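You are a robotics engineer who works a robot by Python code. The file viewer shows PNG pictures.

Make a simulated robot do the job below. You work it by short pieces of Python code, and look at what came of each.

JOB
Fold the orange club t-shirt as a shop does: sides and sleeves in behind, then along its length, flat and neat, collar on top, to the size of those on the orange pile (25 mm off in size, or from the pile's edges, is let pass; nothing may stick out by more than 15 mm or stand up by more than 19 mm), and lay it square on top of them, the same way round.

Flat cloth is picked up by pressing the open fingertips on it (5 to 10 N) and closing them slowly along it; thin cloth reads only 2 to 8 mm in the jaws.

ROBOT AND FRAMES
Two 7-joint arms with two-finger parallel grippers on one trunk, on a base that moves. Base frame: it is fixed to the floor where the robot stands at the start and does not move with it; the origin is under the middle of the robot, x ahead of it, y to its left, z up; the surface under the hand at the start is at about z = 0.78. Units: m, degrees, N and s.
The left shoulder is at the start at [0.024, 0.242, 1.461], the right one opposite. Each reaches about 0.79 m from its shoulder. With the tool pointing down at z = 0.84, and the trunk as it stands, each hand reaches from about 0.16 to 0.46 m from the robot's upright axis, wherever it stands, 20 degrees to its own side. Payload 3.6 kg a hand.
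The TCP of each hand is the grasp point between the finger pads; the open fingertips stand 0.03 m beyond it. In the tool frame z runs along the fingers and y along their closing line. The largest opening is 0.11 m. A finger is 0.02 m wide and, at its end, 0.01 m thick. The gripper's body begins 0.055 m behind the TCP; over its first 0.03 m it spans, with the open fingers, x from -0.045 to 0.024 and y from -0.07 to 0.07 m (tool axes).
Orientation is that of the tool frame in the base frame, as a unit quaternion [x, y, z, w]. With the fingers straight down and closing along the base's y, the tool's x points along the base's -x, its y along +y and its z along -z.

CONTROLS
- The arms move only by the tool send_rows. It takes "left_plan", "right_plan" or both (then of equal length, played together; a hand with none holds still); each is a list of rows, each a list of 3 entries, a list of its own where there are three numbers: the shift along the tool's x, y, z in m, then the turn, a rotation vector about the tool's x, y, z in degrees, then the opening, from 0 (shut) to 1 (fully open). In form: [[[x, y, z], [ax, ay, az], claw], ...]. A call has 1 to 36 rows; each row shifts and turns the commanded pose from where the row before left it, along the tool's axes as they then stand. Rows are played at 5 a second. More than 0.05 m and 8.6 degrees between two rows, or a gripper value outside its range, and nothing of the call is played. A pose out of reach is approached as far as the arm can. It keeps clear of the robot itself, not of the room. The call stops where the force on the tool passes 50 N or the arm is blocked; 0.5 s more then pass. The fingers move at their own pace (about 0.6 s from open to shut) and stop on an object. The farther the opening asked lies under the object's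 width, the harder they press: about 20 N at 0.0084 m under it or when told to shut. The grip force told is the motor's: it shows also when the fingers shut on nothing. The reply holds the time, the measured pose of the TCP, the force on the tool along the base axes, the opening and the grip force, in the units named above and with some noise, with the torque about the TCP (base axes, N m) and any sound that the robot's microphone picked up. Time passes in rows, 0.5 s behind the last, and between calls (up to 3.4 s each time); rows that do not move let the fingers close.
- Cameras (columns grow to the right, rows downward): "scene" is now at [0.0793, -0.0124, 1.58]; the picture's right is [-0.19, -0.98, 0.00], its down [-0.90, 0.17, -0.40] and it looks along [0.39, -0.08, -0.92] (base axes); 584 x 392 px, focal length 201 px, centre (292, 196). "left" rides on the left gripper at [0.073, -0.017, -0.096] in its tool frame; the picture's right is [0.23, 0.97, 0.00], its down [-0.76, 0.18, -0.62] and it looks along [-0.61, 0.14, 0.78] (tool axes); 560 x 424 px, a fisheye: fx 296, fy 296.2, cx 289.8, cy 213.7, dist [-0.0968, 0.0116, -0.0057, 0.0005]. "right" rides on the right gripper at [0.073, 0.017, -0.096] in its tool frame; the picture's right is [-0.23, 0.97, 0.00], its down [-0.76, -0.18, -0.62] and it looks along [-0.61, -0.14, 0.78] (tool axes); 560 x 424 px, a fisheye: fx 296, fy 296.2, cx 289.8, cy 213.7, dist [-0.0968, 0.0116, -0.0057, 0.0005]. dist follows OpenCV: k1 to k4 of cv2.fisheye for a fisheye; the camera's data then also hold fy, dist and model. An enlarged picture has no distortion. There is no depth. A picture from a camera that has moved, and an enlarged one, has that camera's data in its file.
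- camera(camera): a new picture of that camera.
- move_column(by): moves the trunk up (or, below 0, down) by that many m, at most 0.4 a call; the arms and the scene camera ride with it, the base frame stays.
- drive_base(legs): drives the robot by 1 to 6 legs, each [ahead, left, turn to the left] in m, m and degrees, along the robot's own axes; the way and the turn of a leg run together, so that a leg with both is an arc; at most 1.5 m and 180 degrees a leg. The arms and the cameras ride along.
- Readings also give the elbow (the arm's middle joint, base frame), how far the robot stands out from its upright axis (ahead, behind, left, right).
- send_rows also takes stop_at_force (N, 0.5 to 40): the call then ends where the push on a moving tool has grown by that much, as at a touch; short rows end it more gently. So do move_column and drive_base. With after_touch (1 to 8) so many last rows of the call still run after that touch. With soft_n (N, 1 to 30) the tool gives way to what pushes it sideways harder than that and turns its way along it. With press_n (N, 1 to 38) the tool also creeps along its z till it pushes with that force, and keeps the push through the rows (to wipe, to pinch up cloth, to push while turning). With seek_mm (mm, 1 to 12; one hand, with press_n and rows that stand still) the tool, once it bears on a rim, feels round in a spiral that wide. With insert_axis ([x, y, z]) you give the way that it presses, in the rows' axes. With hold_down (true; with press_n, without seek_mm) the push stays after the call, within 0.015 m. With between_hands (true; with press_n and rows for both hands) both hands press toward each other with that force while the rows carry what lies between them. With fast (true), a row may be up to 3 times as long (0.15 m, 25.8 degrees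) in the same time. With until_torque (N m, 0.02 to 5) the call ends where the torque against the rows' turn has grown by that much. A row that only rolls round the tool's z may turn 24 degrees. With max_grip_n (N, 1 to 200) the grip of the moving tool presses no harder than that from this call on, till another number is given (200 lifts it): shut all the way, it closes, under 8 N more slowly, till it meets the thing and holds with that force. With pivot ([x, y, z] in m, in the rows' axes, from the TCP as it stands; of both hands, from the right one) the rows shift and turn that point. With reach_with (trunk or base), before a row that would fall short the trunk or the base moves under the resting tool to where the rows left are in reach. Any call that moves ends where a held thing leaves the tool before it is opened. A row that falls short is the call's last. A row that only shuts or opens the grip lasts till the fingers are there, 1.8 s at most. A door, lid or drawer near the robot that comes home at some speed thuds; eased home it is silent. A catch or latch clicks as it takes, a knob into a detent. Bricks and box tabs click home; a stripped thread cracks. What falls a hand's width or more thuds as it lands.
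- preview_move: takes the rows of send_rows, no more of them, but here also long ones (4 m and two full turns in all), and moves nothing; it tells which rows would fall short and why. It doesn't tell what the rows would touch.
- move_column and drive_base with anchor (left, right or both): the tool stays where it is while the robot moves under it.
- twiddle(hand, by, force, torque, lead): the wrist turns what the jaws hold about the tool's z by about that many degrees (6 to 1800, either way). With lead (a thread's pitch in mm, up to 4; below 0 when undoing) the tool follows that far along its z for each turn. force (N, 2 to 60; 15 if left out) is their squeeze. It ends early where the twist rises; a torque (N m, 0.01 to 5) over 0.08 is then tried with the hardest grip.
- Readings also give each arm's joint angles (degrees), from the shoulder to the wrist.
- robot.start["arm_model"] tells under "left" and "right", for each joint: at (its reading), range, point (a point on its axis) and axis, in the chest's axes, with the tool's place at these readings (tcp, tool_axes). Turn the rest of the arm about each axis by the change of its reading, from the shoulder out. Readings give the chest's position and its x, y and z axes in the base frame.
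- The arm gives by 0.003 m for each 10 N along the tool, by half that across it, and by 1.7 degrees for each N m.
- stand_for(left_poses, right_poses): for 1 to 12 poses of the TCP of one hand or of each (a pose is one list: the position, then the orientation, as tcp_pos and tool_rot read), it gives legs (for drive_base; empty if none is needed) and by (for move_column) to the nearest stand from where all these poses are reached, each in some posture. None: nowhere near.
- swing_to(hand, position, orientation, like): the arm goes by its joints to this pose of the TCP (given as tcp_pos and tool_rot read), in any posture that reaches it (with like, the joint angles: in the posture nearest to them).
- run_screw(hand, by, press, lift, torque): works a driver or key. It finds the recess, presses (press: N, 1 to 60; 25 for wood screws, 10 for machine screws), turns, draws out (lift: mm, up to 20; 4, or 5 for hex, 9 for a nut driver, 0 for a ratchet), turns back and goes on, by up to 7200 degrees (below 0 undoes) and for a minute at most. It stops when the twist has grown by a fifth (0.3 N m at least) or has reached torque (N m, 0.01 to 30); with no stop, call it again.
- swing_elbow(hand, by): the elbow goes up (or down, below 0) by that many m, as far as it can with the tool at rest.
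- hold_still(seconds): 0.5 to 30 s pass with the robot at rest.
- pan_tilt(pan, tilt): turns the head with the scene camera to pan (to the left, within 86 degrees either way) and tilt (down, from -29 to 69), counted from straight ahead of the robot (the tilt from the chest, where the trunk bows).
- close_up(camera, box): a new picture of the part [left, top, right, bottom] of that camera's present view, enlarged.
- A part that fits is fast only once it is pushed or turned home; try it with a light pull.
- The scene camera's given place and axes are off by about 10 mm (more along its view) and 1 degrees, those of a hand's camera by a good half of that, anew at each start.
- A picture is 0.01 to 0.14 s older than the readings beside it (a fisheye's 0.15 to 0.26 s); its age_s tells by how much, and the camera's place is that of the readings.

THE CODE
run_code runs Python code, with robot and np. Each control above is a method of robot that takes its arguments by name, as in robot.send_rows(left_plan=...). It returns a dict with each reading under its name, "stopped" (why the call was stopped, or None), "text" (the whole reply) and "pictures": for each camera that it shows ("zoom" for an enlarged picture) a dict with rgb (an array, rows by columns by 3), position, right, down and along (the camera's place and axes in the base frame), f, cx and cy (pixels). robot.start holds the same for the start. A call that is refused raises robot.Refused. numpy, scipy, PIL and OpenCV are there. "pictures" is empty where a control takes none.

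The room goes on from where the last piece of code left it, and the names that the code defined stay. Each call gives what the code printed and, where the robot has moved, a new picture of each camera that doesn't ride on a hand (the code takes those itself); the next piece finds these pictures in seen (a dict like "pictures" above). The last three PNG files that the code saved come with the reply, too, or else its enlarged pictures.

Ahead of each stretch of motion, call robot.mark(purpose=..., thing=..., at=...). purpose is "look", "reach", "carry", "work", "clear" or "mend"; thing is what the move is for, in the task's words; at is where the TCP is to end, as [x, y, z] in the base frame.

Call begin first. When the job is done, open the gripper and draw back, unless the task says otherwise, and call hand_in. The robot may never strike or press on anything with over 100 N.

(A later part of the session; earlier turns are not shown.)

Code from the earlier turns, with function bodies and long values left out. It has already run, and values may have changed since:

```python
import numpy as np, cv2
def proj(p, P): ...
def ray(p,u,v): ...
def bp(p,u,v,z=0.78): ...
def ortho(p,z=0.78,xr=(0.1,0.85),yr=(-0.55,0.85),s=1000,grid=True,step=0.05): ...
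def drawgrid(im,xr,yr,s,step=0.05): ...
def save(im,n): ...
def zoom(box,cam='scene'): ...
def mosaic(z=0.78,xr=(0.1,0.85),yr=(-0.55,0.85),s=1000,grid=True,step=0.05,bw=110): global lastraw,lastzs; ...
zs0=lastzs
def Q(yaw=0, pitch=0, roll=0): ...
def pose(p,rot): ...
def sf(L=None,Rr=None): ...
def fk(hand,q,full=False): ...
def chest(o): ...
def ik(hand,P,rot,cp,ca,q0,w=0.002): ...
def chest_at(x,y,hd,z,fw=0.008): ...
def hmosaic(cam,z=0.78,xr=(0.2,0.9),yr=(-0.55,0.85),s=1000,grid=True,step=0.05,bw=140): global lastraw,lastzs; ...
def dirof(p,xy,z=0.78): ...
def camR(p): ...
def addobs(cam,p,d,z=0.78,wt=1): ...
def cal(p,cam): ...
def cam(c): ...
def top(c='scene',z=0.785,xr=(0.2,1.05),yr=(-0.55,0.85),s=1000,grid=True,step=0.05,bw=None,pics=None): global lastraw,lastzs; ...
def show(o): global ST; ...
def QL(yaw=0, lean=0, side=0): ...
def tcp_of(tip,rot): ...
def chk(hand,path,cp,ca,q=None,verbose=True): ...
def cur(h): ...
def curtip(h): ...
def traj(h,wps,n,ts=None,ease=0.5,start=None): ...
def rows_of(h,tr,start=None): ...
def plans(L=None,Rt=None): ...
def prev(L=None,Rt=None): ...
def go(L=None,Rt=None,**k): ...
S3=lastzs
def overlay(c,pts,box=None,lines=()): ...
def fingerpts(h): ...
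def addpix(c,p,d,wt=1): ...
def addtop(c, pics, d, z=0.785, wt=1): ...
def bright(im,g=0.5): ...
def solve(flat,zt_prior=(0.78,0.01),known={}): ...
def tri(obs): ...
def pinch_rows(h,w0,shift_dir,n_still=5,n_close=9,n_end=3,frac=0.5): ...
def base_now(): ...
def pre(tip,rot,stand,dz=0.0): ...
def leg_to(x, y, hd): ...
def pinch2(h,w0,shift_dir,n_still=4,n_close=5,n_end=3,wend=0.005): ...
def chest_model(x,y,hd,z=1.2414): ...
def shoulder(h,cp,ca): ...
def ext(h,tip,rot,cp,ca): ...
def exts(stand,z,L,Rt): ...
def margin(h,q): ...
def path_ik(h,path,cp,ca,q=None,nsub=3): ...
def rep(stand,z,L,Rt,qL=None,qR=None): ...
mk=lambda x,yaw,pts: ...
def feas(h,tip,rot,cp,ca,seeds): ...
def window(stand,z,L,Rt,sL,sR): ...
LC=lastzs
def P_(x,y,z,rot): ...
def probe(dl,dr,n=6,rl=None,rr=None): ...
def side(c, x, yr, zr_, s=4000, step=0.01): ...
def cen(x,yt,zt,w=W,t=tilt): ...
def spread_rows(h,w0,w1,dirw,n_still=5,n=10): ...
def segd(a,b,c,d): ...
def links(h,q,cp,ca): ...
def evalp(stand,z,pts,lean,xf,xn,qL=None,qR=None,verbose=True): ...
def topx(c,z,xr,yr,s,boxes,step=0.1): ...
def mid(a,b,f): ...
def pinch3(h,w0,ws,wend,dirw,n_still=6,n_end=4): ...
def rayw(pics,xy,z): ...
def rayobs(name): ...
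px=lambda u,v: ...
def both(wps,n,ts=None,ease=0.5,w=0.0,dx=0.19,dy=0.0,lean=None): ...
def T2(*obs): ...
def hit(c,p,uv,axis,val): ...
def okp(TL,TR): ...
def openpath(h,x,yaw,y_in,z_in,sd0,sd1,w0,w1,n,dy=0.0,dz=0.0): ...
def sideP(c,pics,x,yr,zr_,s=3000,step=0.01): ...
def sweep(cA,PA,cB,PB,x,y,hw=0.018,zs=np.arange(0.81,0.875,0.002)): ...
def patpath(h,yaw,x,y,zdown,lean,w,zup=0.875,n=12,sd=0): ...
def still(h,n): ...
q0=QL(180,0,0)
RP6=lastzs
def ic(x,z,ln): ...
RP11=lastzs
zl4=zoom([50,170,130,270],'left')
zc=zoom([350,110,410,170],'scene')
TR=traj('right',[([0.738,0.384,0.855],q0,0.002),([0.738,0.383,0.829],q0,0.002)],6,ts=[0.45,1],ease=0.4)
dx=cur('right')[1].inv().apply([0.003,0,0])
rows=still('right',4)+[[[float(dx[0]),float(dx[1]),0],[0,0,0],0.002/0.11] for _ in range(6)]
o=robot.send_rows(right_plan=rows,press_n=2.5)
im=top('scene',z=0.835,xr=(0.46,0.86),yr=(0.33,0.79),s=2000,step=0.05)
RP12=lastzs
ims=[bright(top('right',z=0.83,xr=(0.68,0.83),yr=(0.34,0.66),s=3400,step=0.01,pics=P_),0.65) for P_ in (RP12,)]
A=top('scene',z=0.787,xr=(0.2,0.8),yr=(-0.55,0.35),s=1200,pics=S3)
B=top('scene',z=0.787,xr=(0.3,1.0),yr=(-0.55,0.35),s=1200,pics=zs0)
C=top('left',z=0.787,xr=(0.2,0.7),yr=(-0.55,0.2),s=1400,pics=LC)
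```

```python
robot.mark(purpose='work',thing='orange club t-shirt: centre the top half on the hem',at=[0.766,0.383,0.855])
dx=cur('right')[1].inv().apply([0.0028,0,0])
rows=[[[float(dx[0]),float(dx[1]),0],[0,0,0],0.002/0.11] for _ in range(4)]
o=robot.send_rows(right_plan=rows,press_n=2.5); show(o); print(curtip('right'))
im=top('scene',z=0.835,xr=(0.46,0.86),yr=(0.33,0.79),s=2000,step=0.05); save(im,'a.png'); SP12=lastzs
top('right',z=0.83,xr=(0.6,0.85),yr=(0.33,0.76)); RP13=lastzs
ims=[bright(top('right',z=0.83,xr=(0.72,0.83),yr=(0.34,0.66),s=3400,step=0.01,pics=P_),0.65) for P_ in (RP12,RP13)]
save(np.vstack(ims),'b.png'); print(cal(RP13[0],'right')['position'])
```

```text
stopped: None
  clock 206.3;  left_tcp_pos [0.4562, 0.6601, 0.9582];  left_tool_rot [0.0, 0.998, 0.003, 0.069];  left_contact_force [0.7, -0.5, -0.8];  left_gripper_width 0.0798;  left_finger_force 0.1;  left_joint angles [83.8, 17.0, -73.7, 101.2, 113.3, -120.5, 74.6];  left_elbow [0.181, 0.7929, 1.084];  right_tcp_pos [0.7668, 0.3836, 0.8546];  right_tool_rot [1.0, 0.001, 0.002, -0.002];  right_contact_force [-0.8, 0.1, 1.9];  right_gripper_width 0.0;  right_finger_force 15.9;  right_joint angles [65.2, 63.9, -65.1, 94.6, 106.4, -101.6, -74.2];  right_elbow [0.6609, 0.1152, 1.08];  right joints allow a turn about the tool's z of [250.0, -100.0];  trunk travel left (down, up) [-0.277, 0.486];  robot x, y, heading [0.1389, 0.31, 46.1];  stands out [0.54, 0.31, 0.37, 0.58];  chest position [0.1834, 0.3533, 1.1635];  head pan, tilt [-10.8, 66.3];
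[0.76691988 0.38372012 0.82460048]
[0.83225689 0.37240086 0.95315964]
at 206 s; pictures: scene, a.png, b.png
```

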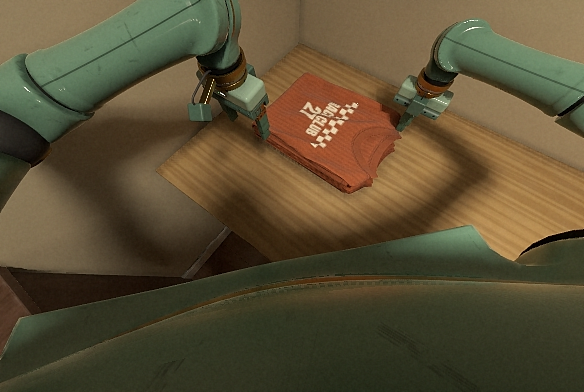

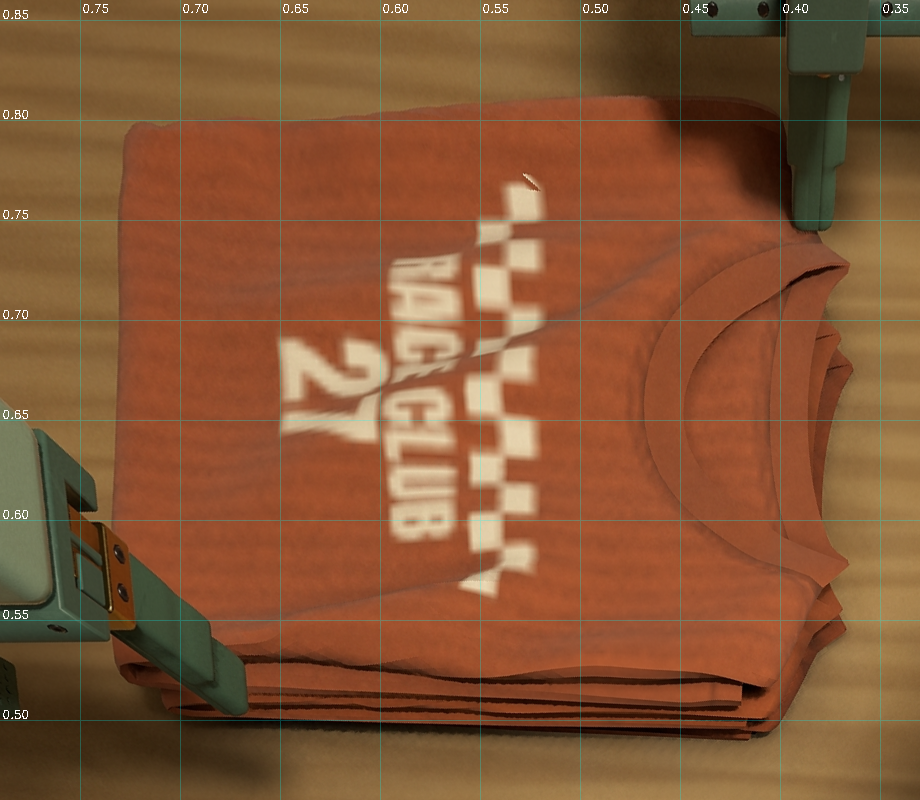

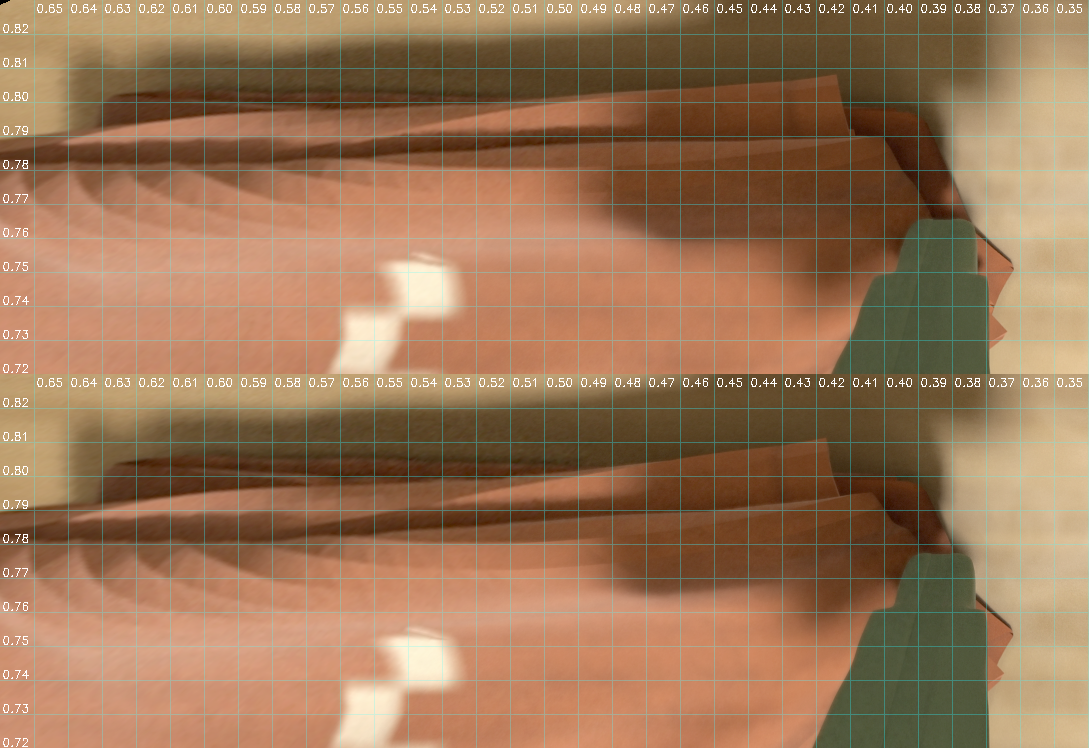

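```python
TR=traj('right',[([0.767,0.384,0.85],q0,0.002),([0.772,0.42,0.882],q0,0.025),([0.778,0.455,0.888],q0,0.04)],8,ts=[0.4,0.7,1],ease=0.4)
robot.mark(purpose='reach',thing='orange club t-shirt: far edge',at=[0.778,0.455,0.918])
o=go(None,TR)
im=top('scene',z=0.835,xr=(0.46,0.86),yr=(0.33,0.79),s=2000,step=0.05); save(im,'a.png'); SP13=lastzs
top('right',z=0.83,xr=(0.6,0.85),yr=(0.33,0.76)); RP14=lastzs
ims=[bright(top('right',z=0.83,xr=(0.72,0.83),yr=(0.34,0.66),s=3400,step=0.01,pics=P_),0.65) for P_ in (RP6,RP14)]
save(np.vstack(ims),'b.png'); print(cal(RP14[0],'right')['position'])
zs_n3=zoom([330,172,370,199],'scene'); zl5=zoom([35,90,105,160],'left')
save(np.hstack([bright(zs_n3['rgb'],0.55),bright(zl5['rgb'],0.8)[150:542]]),'c.png')
```

```text
right_plan 8 max step 0.0321 0.12
stopped: None
  clock 208.4;  left_tcp_pos [0.4563, 0.6602, 0.9582];  left_tool_rot [0.0, 0.998, 0.003, 0.069];  left_contact_force [-0.2, -0.5, -0.6];  left_gripper_width 0.0798;  left_finger_force 0.0;  left_joint angles [83.8, 17.0, -73.7, 101.2, 113.3, -120.5, 74.6];  left_elbow [0.181, 0.7929, 1.084];  right_tcp_pos [0.7782, 0.4553, 0.917];  right_tool_rot [1.0, -0.001, 0.0, 0.003];  right_contact_force [0.5, 0.0, -0.1];  right_gripper_width 0.0396;  right_finger_force 0.1;  right_joint angles [77.7, 52.2, -66.3, 84.5, 115.0, -116.6, -65.8];  right_elbow [0.676, 0.1859, 1.0921];  right joints allow a turn about the tool's z of [250.0, -110.0];  trunk travel left (down, up) [-0.277, 0.486];  robot x, y, heading [0.1389, 0.31, 46.1];  stands out [0.6, 0.31, 0.37, 0.54];  chest position [0.1835, 0.3534, 1.1635];  head pan, tilt [-10.8, 66.3];
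tips [0.4604 0.6604 0.9285] [0.7782 0.4551 0.887 ]
[0.84378357 0.44513549 1.01530604]
at 208 s; pictures: scene, a.png, b.png, c.png
```

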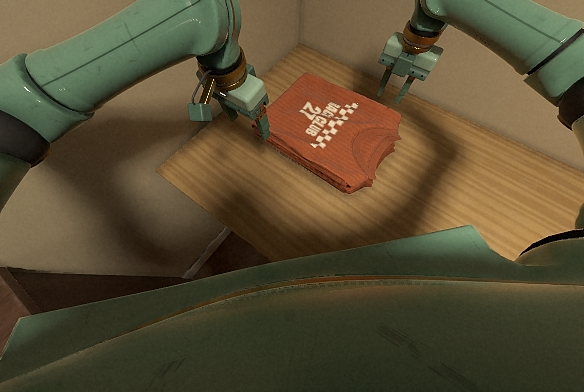

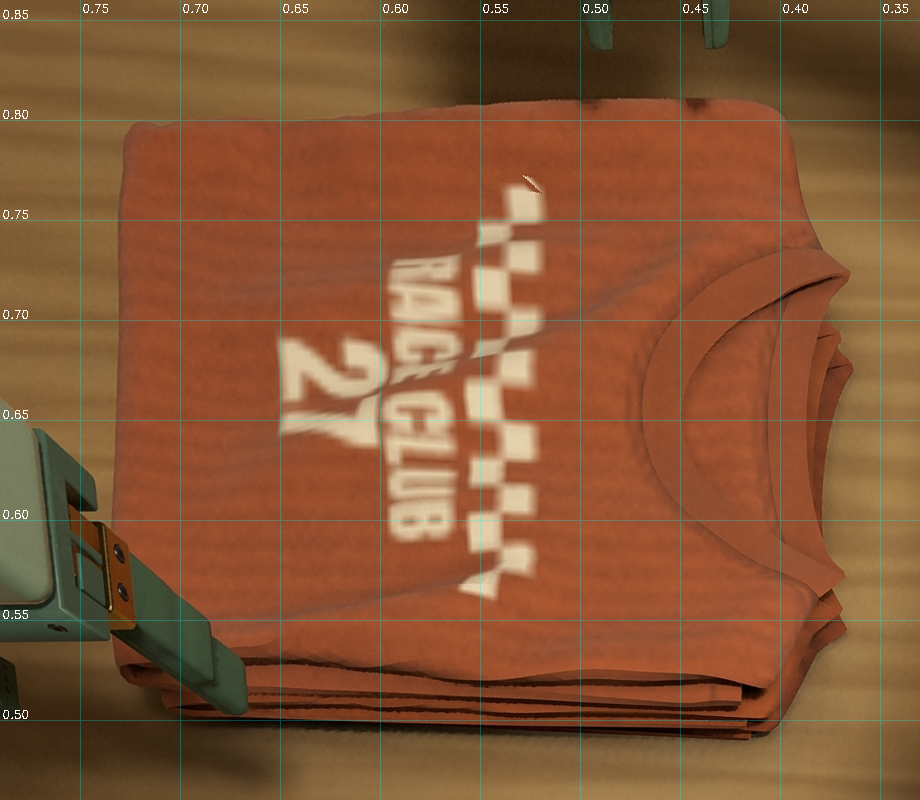

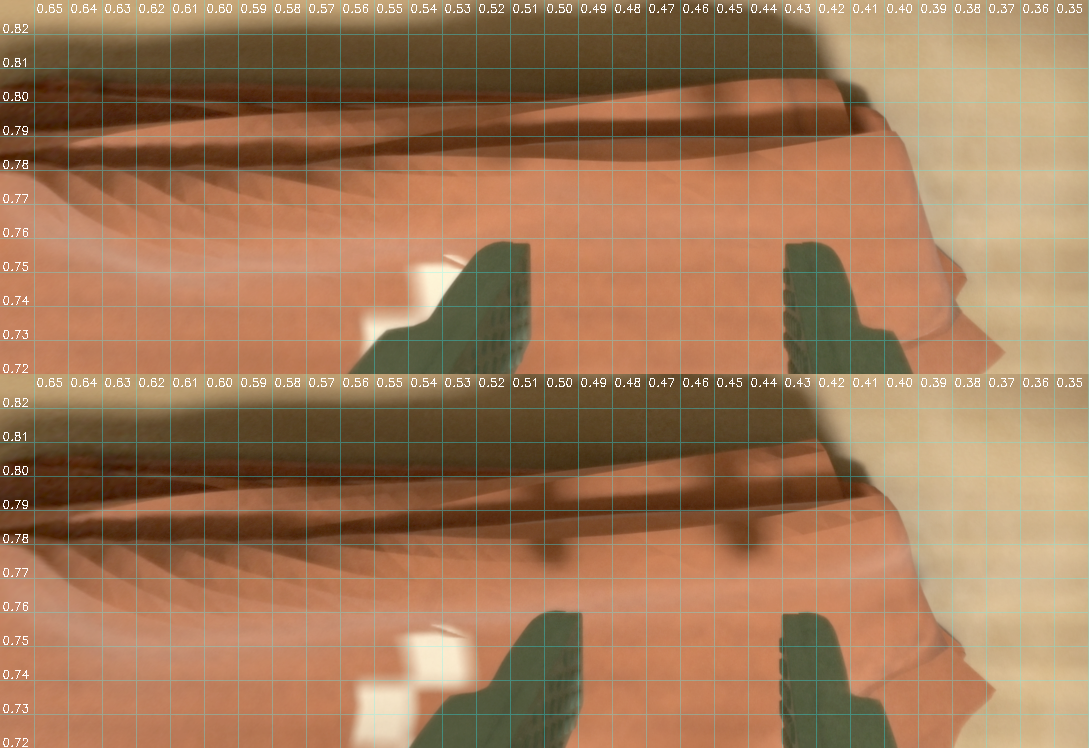

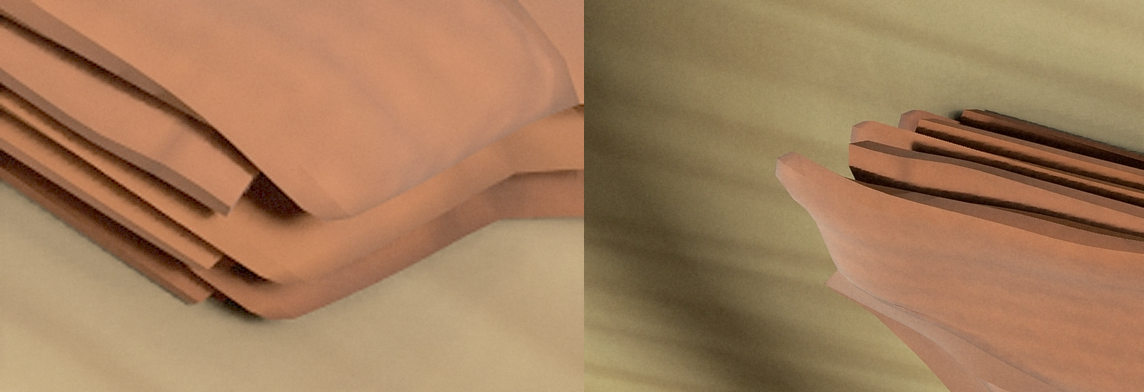

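```python
TR=traj('right',[([0.780,0.470,0.865],q0,0.066),([0.780,0.471,0.836],q0,0.066)],7,ts=[0.5,1],ease=0.4)
robot.mark(purpose='work',thing='orange club t-shirt: draw the far edge in line with the pile',at=[0.767,0.471,0.863])
o=go(None,TR)
o=robot.send_rows(right_plan=still('right',5),press_n=4.5); show(o); print(curtip('right'))
top('right',z=0.83,xr=(0.6,0.85),yr=(0.33,0.76)); RP15=lastzs
dx=cur('right')[1].inv().apply([-0.013/6,0,0])
rows=[[[float(dx[0]),float(dx[1]),0],[0,0,4.2/6],0.066/0.11] for _ in range(6)]
o=robot.send_rows(right_plan=rows,press_n=4.5); show(o); print(curtip('right'))
im=top('scene',z=0.835,xr=(0.46,0.86),yr=(0.33,0.79),s=2000,step=0.05); save(im,'a.png'); SP14=lastzs
top('right',z=0.83,xr=(0.6,0.85),yr=(0.33,0.76)); RP16=lastzs
ims=[bright(top('right',z=0.83,xr=(0.72,0.83),yr=(0.34,0.66),s=3400,step=0.01,pics=P_),0.65) for P_ in (RP15,RP16)]
save(np.vstack(ims),'b.png'); print(cal(RP16[0],'right')['position'])
pl=cam('left'); zl6=zoom([30,90,290,330],'left'); save(bright(zl6['rgb'],0.8),'c.png')
```

```text
right_plan 7 max step 0.0101 0.13
stopped: None
  clock 210.1;  left_tcp_pos [0.4562, 0.6602, 0.9582];  left_tool_rot [0.0, 0.998, 0.003, 0.069];  left_contact_force [0.0, -0.3, -0.7];  left_gripper_width 0.0798;  left_finger_force 0.1;  left_joint angles [83.8, 17.0, -73.7, 101.2, 113.3, -120.5, 74.6];  left_elbow [0.181, 0.7929, 1.084];  right_tcp_pos [0.7803, 0.4711, 0.8669];  right_tool_rot [1.0, -0.001, 0.001, -0.002];  right_contact_force [0.6, 0.2, 1.4];  right_gripper_width 0.0655;  right_finger_force 0.0;  right_joint angles [72.4, 48.0, -65.4, 79.0, 106.8, -109.1, -71.5];  right_elbow [0.6699, 0.2019, 1.0661];  right joints allow a turn about the tool's z of [250.0, -100.0];  trunk travel left (down, up) [-0.277, 0.486];  robot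 x, y, heading [0.1389, 0.31, 46.1];  stands out [0.62, 0.31, 0.37, 0.53];  chest position [0.1834, 0.3533, 1.1636];  head pan, tilt [-10.8, 66.3];
tips [0.4603 0.6604 0.9285] [0.7804 0.4712 0.8369]
stopped: None
  clock 211.3;  left_tcp_pos [0.4561, 0.6602, 0.9582];  left_tool_rot [0.0, 0.998, 0.003, 0.069];  left_contact_force [-0.2, -0.4, -0.6];  left_mean force [-0.1, -0.46, -0.59];  left_gripper_width 0.0798;  left_finger_force 0.0;  left_joint angles [83.7, 17.0, -73.7, 101.2, 113.3, -120.5, 74.6];  left_elbow [0.181, 0.7929, 1.084];  right_tcp_pos [0.7802, 0.4709, 0.8645];  right_tool_rot [1.0, -0.001, 0.002, -0.002];  right_contact_force [0.7, 0.4, 2.9];  right_mean force [0.73, 0.23, 2.25];  right_gripper_width 0.0655;  right_finger_force 0.1;  right_joint angles [72.1, 47.9, -65.3, 78.9, 106.4, -108.8, -71.7];  right_elbow [0.669, 0.2021, 1.066];  right joints allow a turn about the tool's z of [250.0, -100.0];  trunk travel left (down, up) [-0.277, 0.486];  robot x, y, heading [0.1389, 0.31, 46.1];  stands out [0.62, 0.31, 0.37, 0.53];  chest position [0.1833, 0.3533, 1.1636];  head pan, tilt [-10.8, 66.3];
[0.78032012 0.47101988 0.83450048]
stopped: None
  clock 213.2;  left_tcp_pos [0.4562, 0.6601, 0.9582];  left_tool_rot [0.0, 0.998, 0.003, 0.069];  left_contact_force [0.0, -0.2, -0.6];  left_gripper_width 0.0798;  left_finger_force 0.1;  left_joint angles [83.7, 17.0, -73.7, 101.2, 113.3, -120.5, 74.6];  left_elbow [0.181, 0.7929, 1.084];  right_tcp_pos [0.7677, 0.4704, 0.8628];  right_tool_rot [0.999, -0.037, 0.001, -0.001];  right_contact_force [2.3, 0.2, 3.1];  right_gripper_width 0.0655;  right_finger_force 0.1;  right_joint angles [71.7, 48.7, -66.2, 82.0, 106.6, -108.5, -65.3];  right_elbow [0.6689, 0.198, 1.065];  right joints allow a turn about the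 tool's z of [240.0, -110.0];  trunk travel left (down, up) [-0.277, 0.486];  robot x, y, heading [0.1389, 0.31, 46.1];  stands out [0.61, 0.31, 0.37, 0.53];  chest position [0.1834, 0.3533, 1.1636];  head pan, tilt [-10.8, 66.3];
[0.7677622  0.47045776 0.83280012]
[0.83248884 0.45459722 0.96116359]
at 213 s; pictures: scene, a.png, b.png, c.png
```

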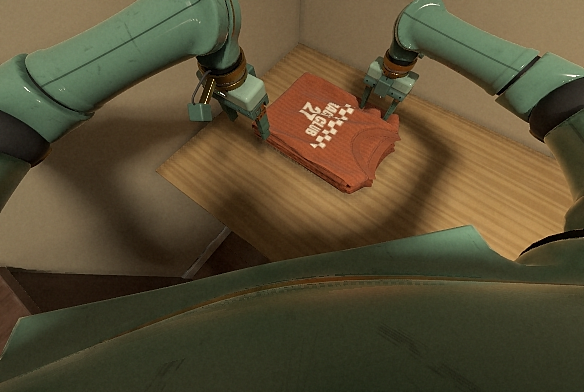

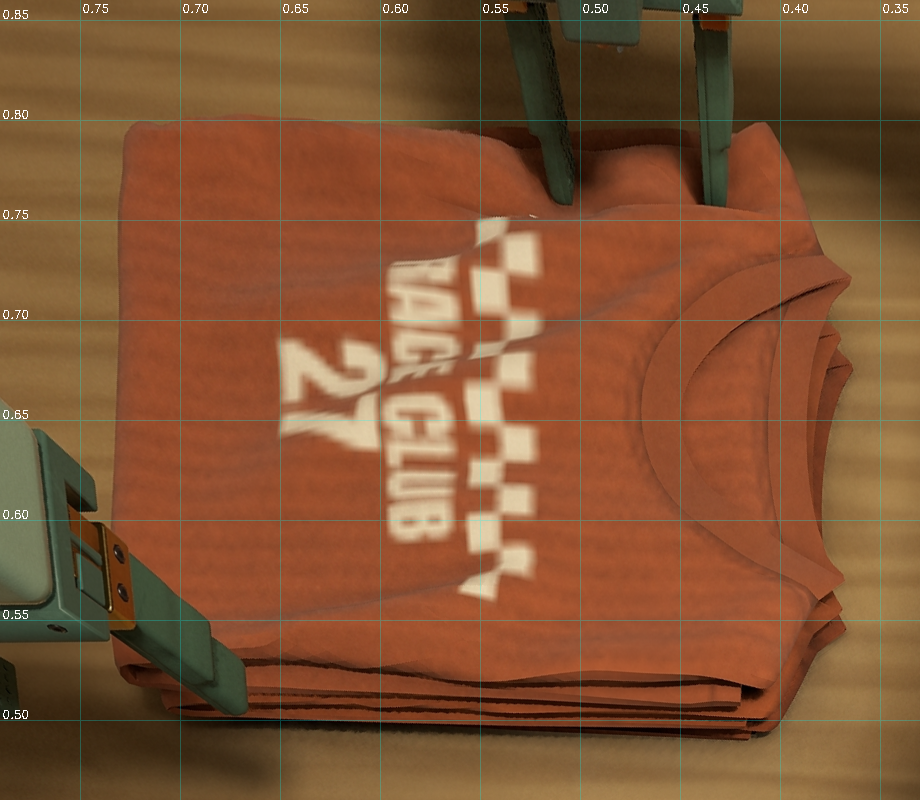

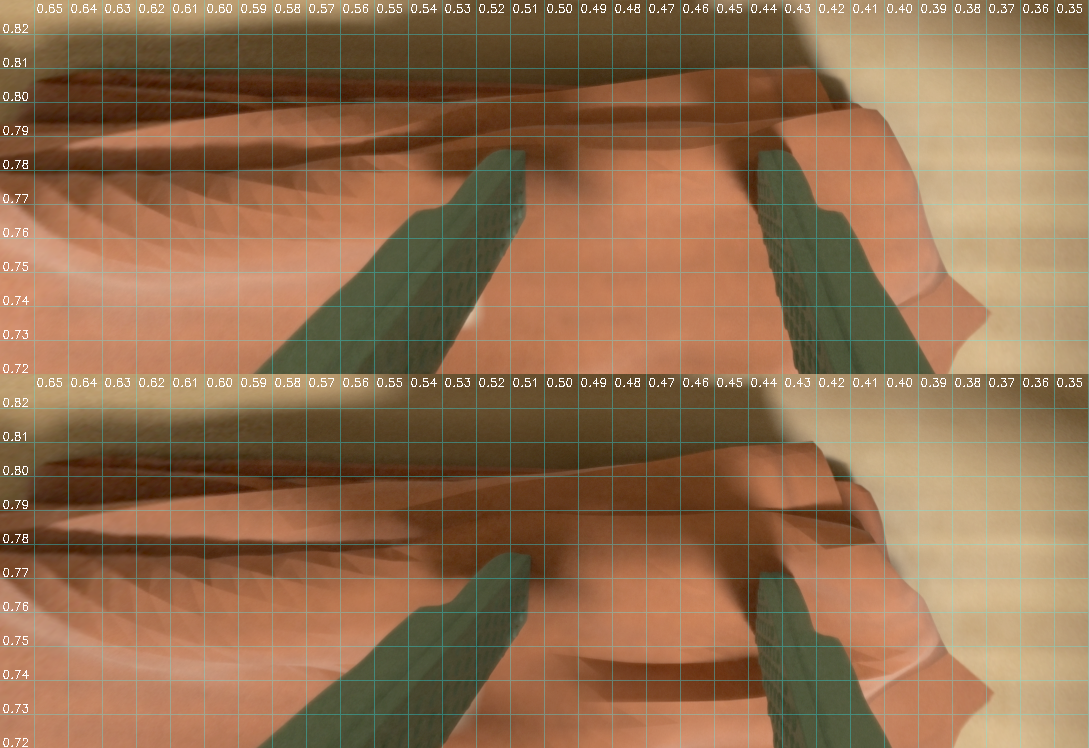

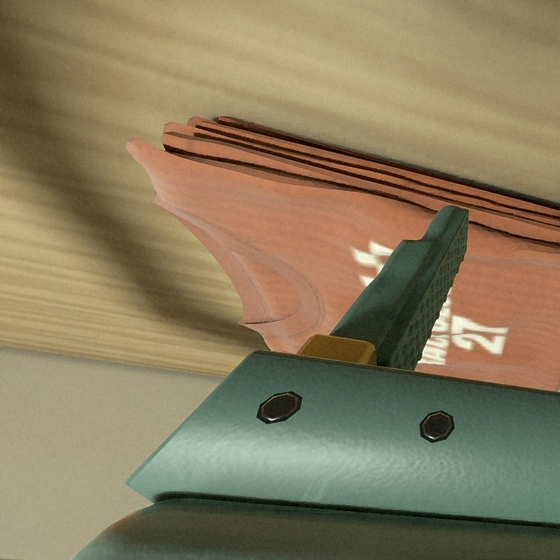

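```python
dx=cur('right')[1].inv().apply([-0.007/4,0,0])
rows=still('right',3)+[[[float(dx[0]),float(dx[1]),0],[0,0,0],0.066/0.11] for _ in range(4)]
o=robot.send_rows(right_plan=rows,press_n=12); show(o); print(curtip('right'))
im=top('scene',z=0.835,xr=(0.46,0.86),yr=(0.33,0.79),s=2000,step=0.05); save(im,'a.png'); SP15=lastzs
top('right',z=0.83,xr=(0.6,0.85),yr=(0.33,0.76)); RP17=lastzs
ims=[bright(top('right',z=0.83,xr=(0.72,0.83),yr=(0.34,0.66),s=3400,step=0.01,pics=P_),0.65) for P_ in (RP16,RP17)]
save(np.vstack(ims),'b.png'); print(cal(RP17[0],'right')['position'])
```

```text
stopped: None
  clock 215.0;  left_tcp_pos [0.4561, 0.66, 0.9583];  left_tool_rot [0.0, 0.998, 0.003, 0.069];  left_contact_force [-0.1, -0.4, -0.6];  left_gripper_width 0.0798;  left_finger_force 0.1;  left_joint angles [83.7, 17.0, -73.7, 101.2, 113.3, -120.5, 74.5];  left_elbow [0.181, 0.7929, 1.084];  right_tcp_pos [0.7634, 0.4709, 0.8609];  right_tool_rot [0.999, -0.038, 0.005, -0.003];  right_contact_force [7.5, -0.2, 11.9];  right_gripper_width 0.0655;  right_finger_force 0.0;  right_joint angles [71.2, 49.0, -66.3, 83.6, 105.6, -107.9, -64.2];  right_elbow [0.6691, 0.1951, 1.0641];  right joints allow a turn about the tool's z of [240.0, -110.0];  trunk travel left (down, up) [-0.277, 0.486];  robot x, y, heading [0.139, 0.3101, 46.1];  stands out [0.6, 0.31, 0.37, 0.53];  chest position [0.1832, 0.353, 1.1636];  head pan, tilt [-10.8, 66.3];
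[0.7637067  0.47106851 0.83090204]
[0.82679173 0.45450438 0.95984176]
at 217 s; pictures: scene, a.png, b.png
```

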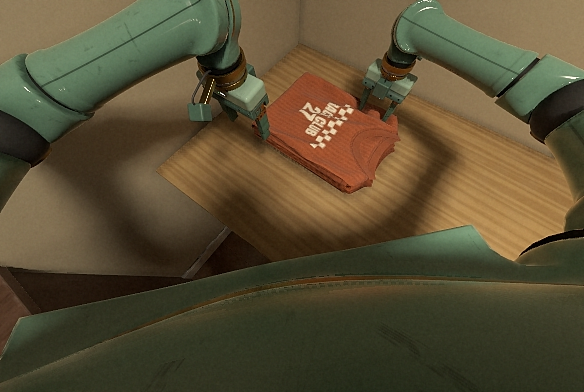

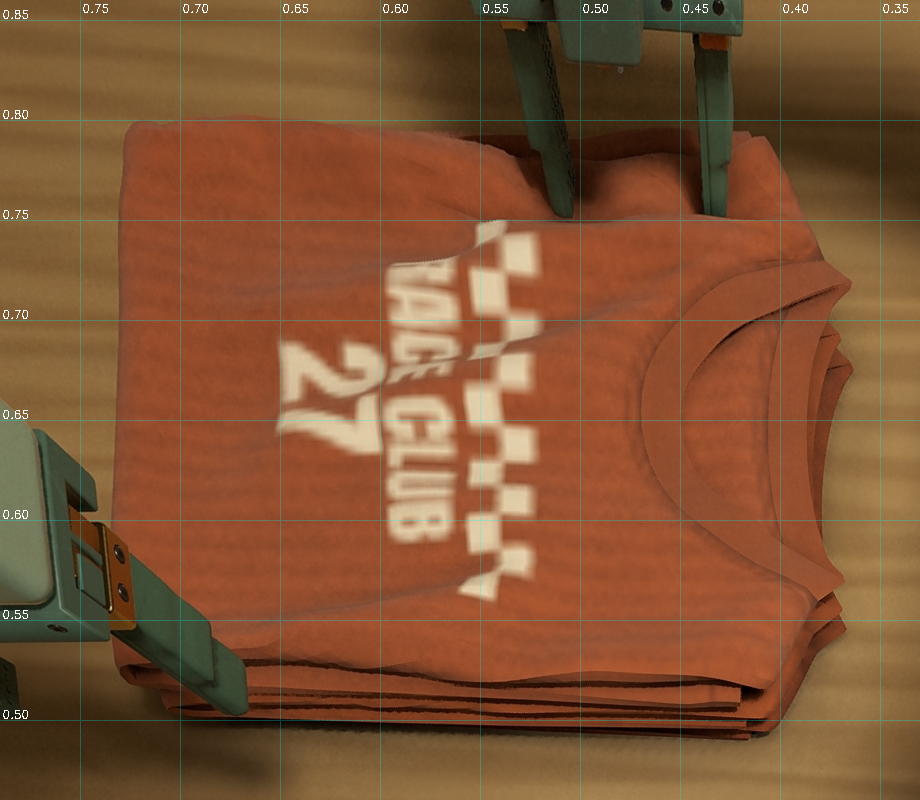

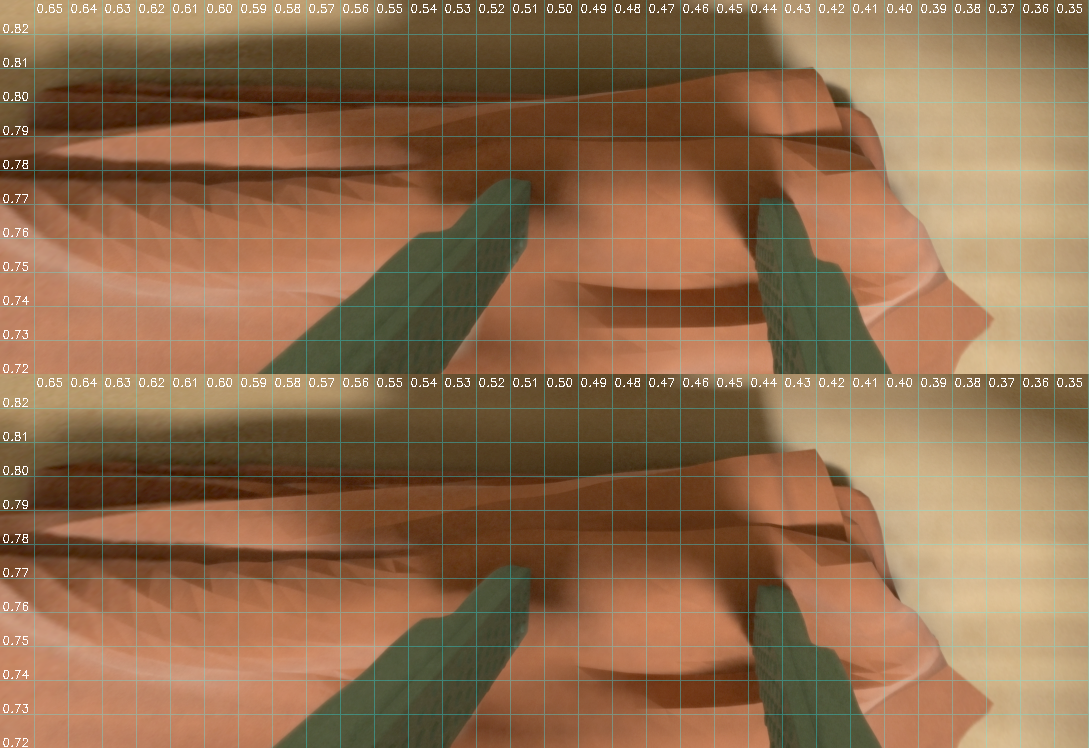

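```python
dx=cur('right')[1].inv().apply([-0.010/5,0,0])
rows=[[[float(dx[0]),float(dx[1]),0],[0,0,0],0.066/0.11] for _ in range(5)]
o=robot.send_rows(right_plan=rows,press_n=13); show(o); print(curtip('right'))
im=top('scene',z=0.835,xr=(0.46,0.86),yr=(0.33,0.79),s=2000,step=0.05); save(im,'a.png'); SP16=lastzs
top('right',z=0.83,xr=(0.6,0.85),yr=(0.33,0.76)); RP18=lastzs
ims=[bright(top('right',z=0.83,xr=(0.72,0.83),yr=(0.34,0.66),s=3400,step=0.01,pics=P_),0.65) for P_ in (RP17,RP18)]
save(np.vstack(ims),'b.png'); print(cal(RP18[0],'right')['position'])
```

```text
stopped: None
  clock 218.5;  left_tcp_pos [0.456, 0.6599, 0.9584];  left_tool_rot [0.0, 0.998, 0.003, 0.069];  left_contact_force [-0.1, -0.5, -0.5];  left_gripper_width 0.0798;  left_finger_force 0.1;  left_joint angles [83.7, 17.0, -73.7, 101.2, 113.3, -120.5, 74.6];  left_elbow [0.181, 0.7929, 1.084];  right_tcp_pos [0.7537, 0.4711, 0.8608];  right_tool_rot [0.999, -0.038, 0.006, -0.003];  right_contact_force [8.0, -0.2, 13.6];  right_gripper_width 0.0655;  right_finger_force 0.0;  right_joint angles [70.9, 49.5, -66.6, 85.9, 105.6, -107.9, -62.2];  right_elbow [0.669, 0.193, 1.063];  right joints allow a turn about the tool's z of [240.0, -110.0];  trunk travel left (down, up) [-0.277, 0.486];  robot x, y, heading [0.1389, 0.3101, 46.1];  stands out [0.6, 0.31, 0.37, 0.54];  chest position [0.1831, 0.353, 1.1636];  head pan, tilt [-10.8, 66.3];
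[0.75406667 0.47126622 0.8308027 ]
[0.81718794 0.45470328 0.95973531]
at 219 s; pictures: scene, a.png, b.png
```

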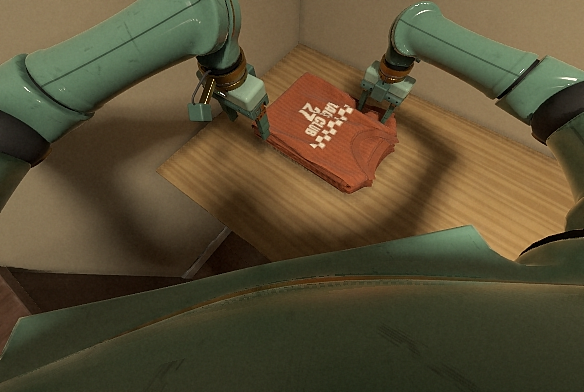

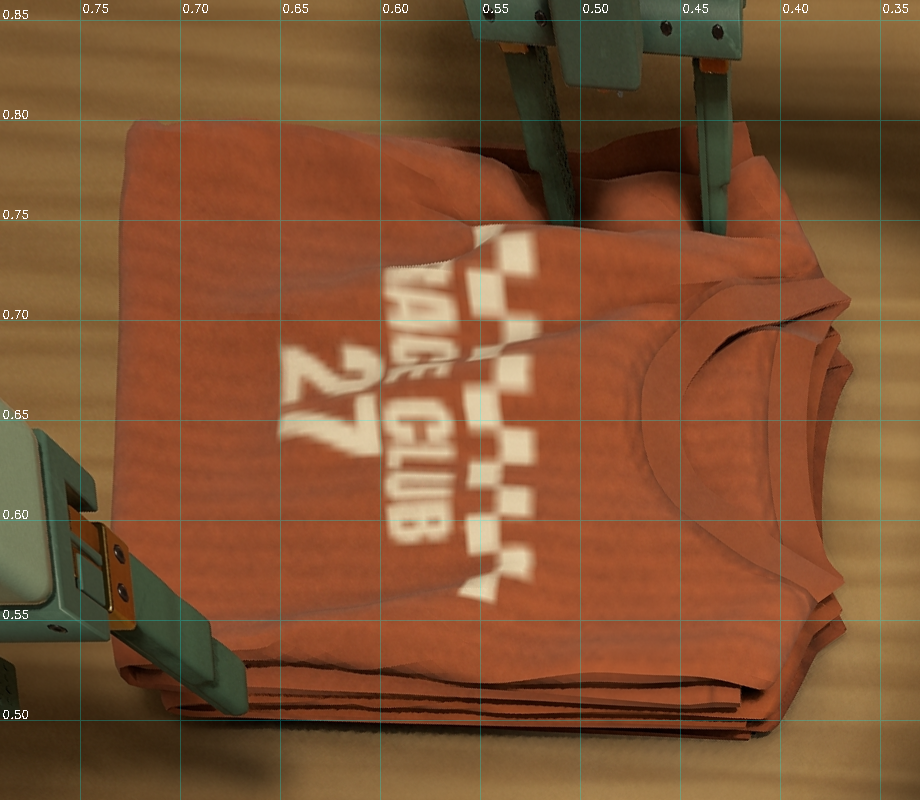

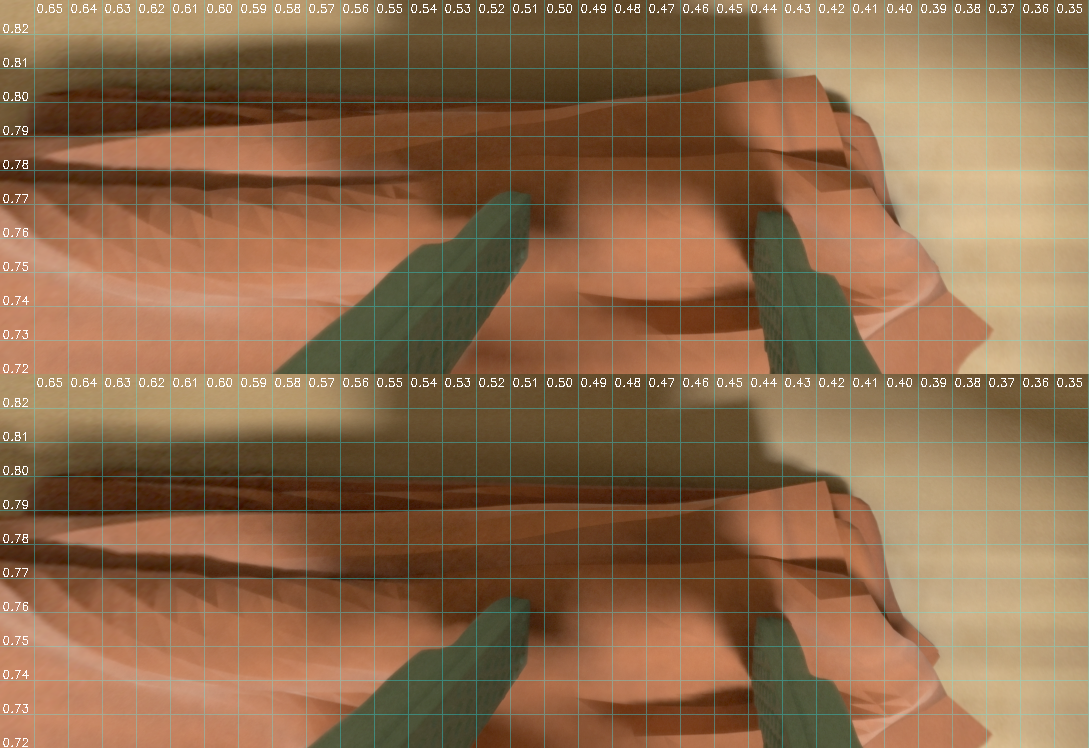

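```python
r_=cur('right')[1]
dx=r_.inv().apply([-0.002,0,0])
rows=[[[float(dx[0]),float(dx[1]),0],[0,0,0],0.066/0.11] for _ in range(2)]
o=robot.send_rows(right_plan=rows,press_n=13); show(o); print(curtip('right'))
robot.mark(purpose='work',thing='orange club t-shirt: smooth the top panel out again',at=[0.775,0.471,0.864])
d1=r_.inv().apply([0.0025,0,0]); d2=r_.inv().apply([0.003,0,0])
rows=[[[float(d1[0]),float(d1[1]),0],[0,0,0],0.066/0.11]]+still('right',3)+[[[float(d2[0]),float(d2[1]),0],[0,0,-0.3],0.066/0.11] for _ in range(7)]
o=robot.send_rows(right_plan=rows,press_n=3); show(o); print(curtip('right'))
im=top('scene',z=0.835,xr=(0.46,0.86),yr=(0.33,0.79),s=2000,step=0.05); save(im,'a.png'); SP17=lastzs
top('right',z=0.83,xr=(0.6,0.85),yr=(0.33,0.76)); RP19=lastzs
ims=[bright(top('right',z=0.83,xr=(0.72,0.83),yr=(0.34,0.66),s=3400,step=0.01,pics=P_),0.65) for P_ in (RP18,RP19)]
save(np.vstack(ims),'b.png'); print(cal(RP19[0],'right')['position'])
```

```text
stopped: None
  clock 219.3;  left_tcp_pos [0.4559, 0.66, 0.9585];  left_tool_rot [0.0, 0.998, 0.003, 0.069];  left_contact_force [-0.2, -0.3, -0.6];  left_gripper_width 0.0798;  left_finger_force 0.0;  left_joint angles [83.7, 17.0, -73.7, 101.2, 113.3, -120.5, 74.6];  left_elbow [0.181, 0.7929, 1.084];  right_tcp_pos [0.7493, 0.4709, 0.8607];  right_tool_rot [0.999, -0.038, 0.006, -0.003];  right_contact_force [7.7, 0.6, 13.1];  right_gripper_width 0.0655;  right_finger_force 0.0;  right_joint angles [70.7, 49.8, -66.8, 87.2, 105.6, -107.9, -61.4];  right_elbow [0.6691, 0.191, 1.0631];  right joints allow a turn about the tool's z of [240.0, -110.0];  trunk travel left (down, up) [-0.277, 0.486];  robot x, y, heading [0.1389, 0.3101, 46.1];  stands out [0.59, 0.31, 0.37, 0.54];  chest position [0.1831, 0.353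, 1.1636];  head pan, tilt [-10.8, 66.3];
[0.74966667 0.47106622 0.8307027 ]
stopped: None
  clock 221.9;  left_tcp_pos [0.456, 0.6602, 0.9584];  left_tool_rot [0.0, 0.998, 0.003, 0.069];  left_contact_force [0.0, -0.5, -0.7];  left_gripper_width 0.0798;  left_finger_force 0.1;  left_joint angles [83.8, 17.0, -73.7, 101.2, 113.3, -120.5, 74.6];  left_elbow [0.181, 0.7929, 1.084];  right_tcp_pos [0.7691, 0.4706, 0.8628];  right_tool_rot [1.0, -0.018, 0.0, -0.002];  right_contact_force [-1.9, 0.3, 3.0];  right_gripper_width 0.0655;  right_finger_force 0.0;  right_joint angles [71.5, 48.6, -65.8, 81.6, 106.5, -108.7, -67.8];  right_elbow [0.669, 0.1981, 1.064];  right joints allow a turn about the tool's z of [240.0, -100.0];  trunk travel left (down, up) [-0.277, 0.486];  robot x, y, heading [0.1389, 0.31, 46.1];  stands out [0.61, 0.31, 0.37, 0.53];  chest position [0.1831, 0.3533, 1.1636];  head pan, tilt [-10.8, 66.3];
[0.76910216 0.47071996 0.83280024]
[0.83421383 0.45729678 0.96117441]
at 222 s; pictures: scene, a.png, b.png
```

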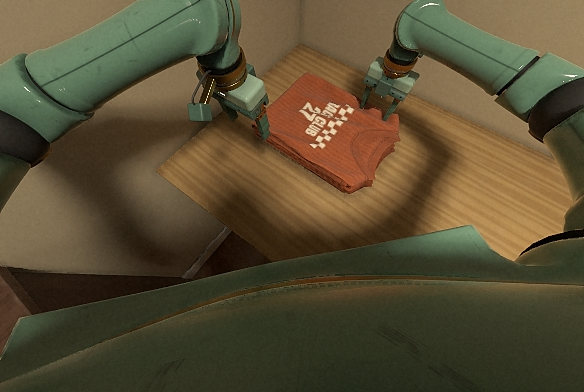

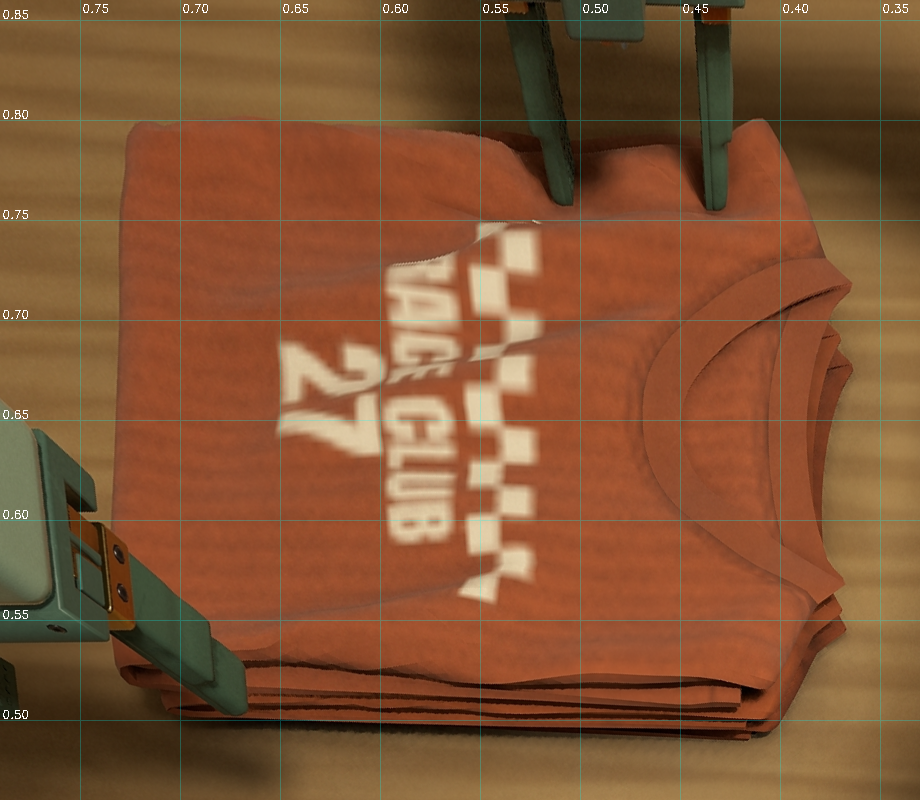

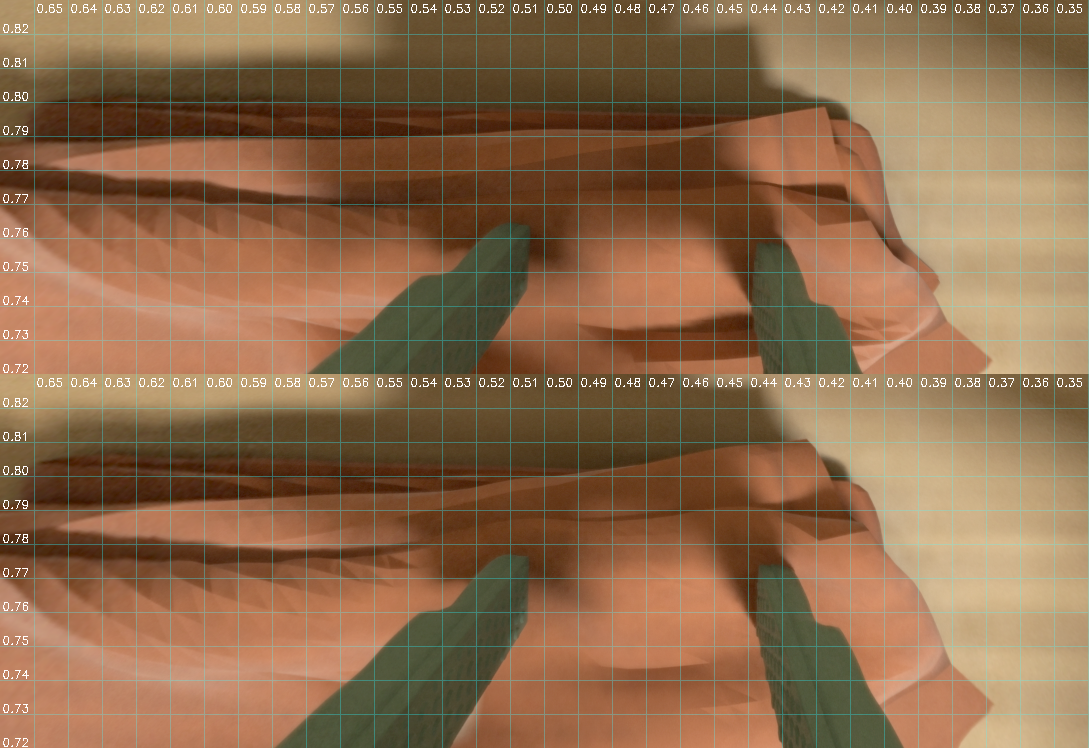

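```python
r_=cur('right')[1]
d2=r_.inv().apply([0.003,0,0])
rows=[[[float(d2[0]),float(d2[1]),0],[0,0,-0.35],0.066/0.11] for _ in range(6)]
o=robot.send_rows(right_plan=rows,press_n=2); show(o); print(curtip('right'))
im=top('scene',z=0.835,xr=(0.46,0.86),yr=(0.33,0.79),s=2000,step=0.05); save(im,'a.png'); SP18=lastzs
top('right',z=0.83,xr=(0.6,0.85),yr=(0.33,0.76)); RP20=lastzs
ims=[bright(top('right',z=0.83,xr=(0.72,0.83),yr=(0.34,0.66),s=3400,step=0.01,pics=P_),0.65) for P_ in (RP15,RP20)]
save(np.vstack(ims),'b.png'); print(cal(RP20[0],'right')['position'])
```

```text
stopped: None
  clock 223.6;  left_tcp_pos [0.456, 0.6602, 0.9583];  left_tool_rot [0.0, 0.998, 0.003, 0.069];  left_contact_force [0.0, -0.3, -0.5];  left_gripper_width 0.0798;  left_finger_force 0.0;  left_joint angles [83.8, 17.0, -73.7, 101.2, 113.3, -120.5, 74.6];  left_elbow [0.181, 0.7929, 1.084];  right_tcp_pos [0.7882, 0.4711, 0.8637];  right_tool_rot [1.0, -0.002, -0.002, 0.0];  right_contact_force [-1.2, 0.1, 2.1];  right_gripper_width 0.0655;  right_finger_force 0.1;  right_joint angles [72.3, 47.0, -64.8, 76.1, 106.5, -109.1, -73.5];  right_elbow [0.6691, 0.2068, 1.0647];  right joints allow a turn about the tool's z of [250.0, -100.0];  trunk travel left (down, up) [-0.277, 0.486];  robot x, y, heading [0.1389, 0.31, 46.1];  stands out [0.62, 0.31, 0.37, 0.52];  chest position [0.1832, 0.3533, 1.1636];  head pan, tilt [-10.8, 66.3];
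[0.78808    0.47110024 0.83370024]
[0.85400399 0.45993424 0.96187687]
at 224 s; pictures: scene, a.png, b.png
```

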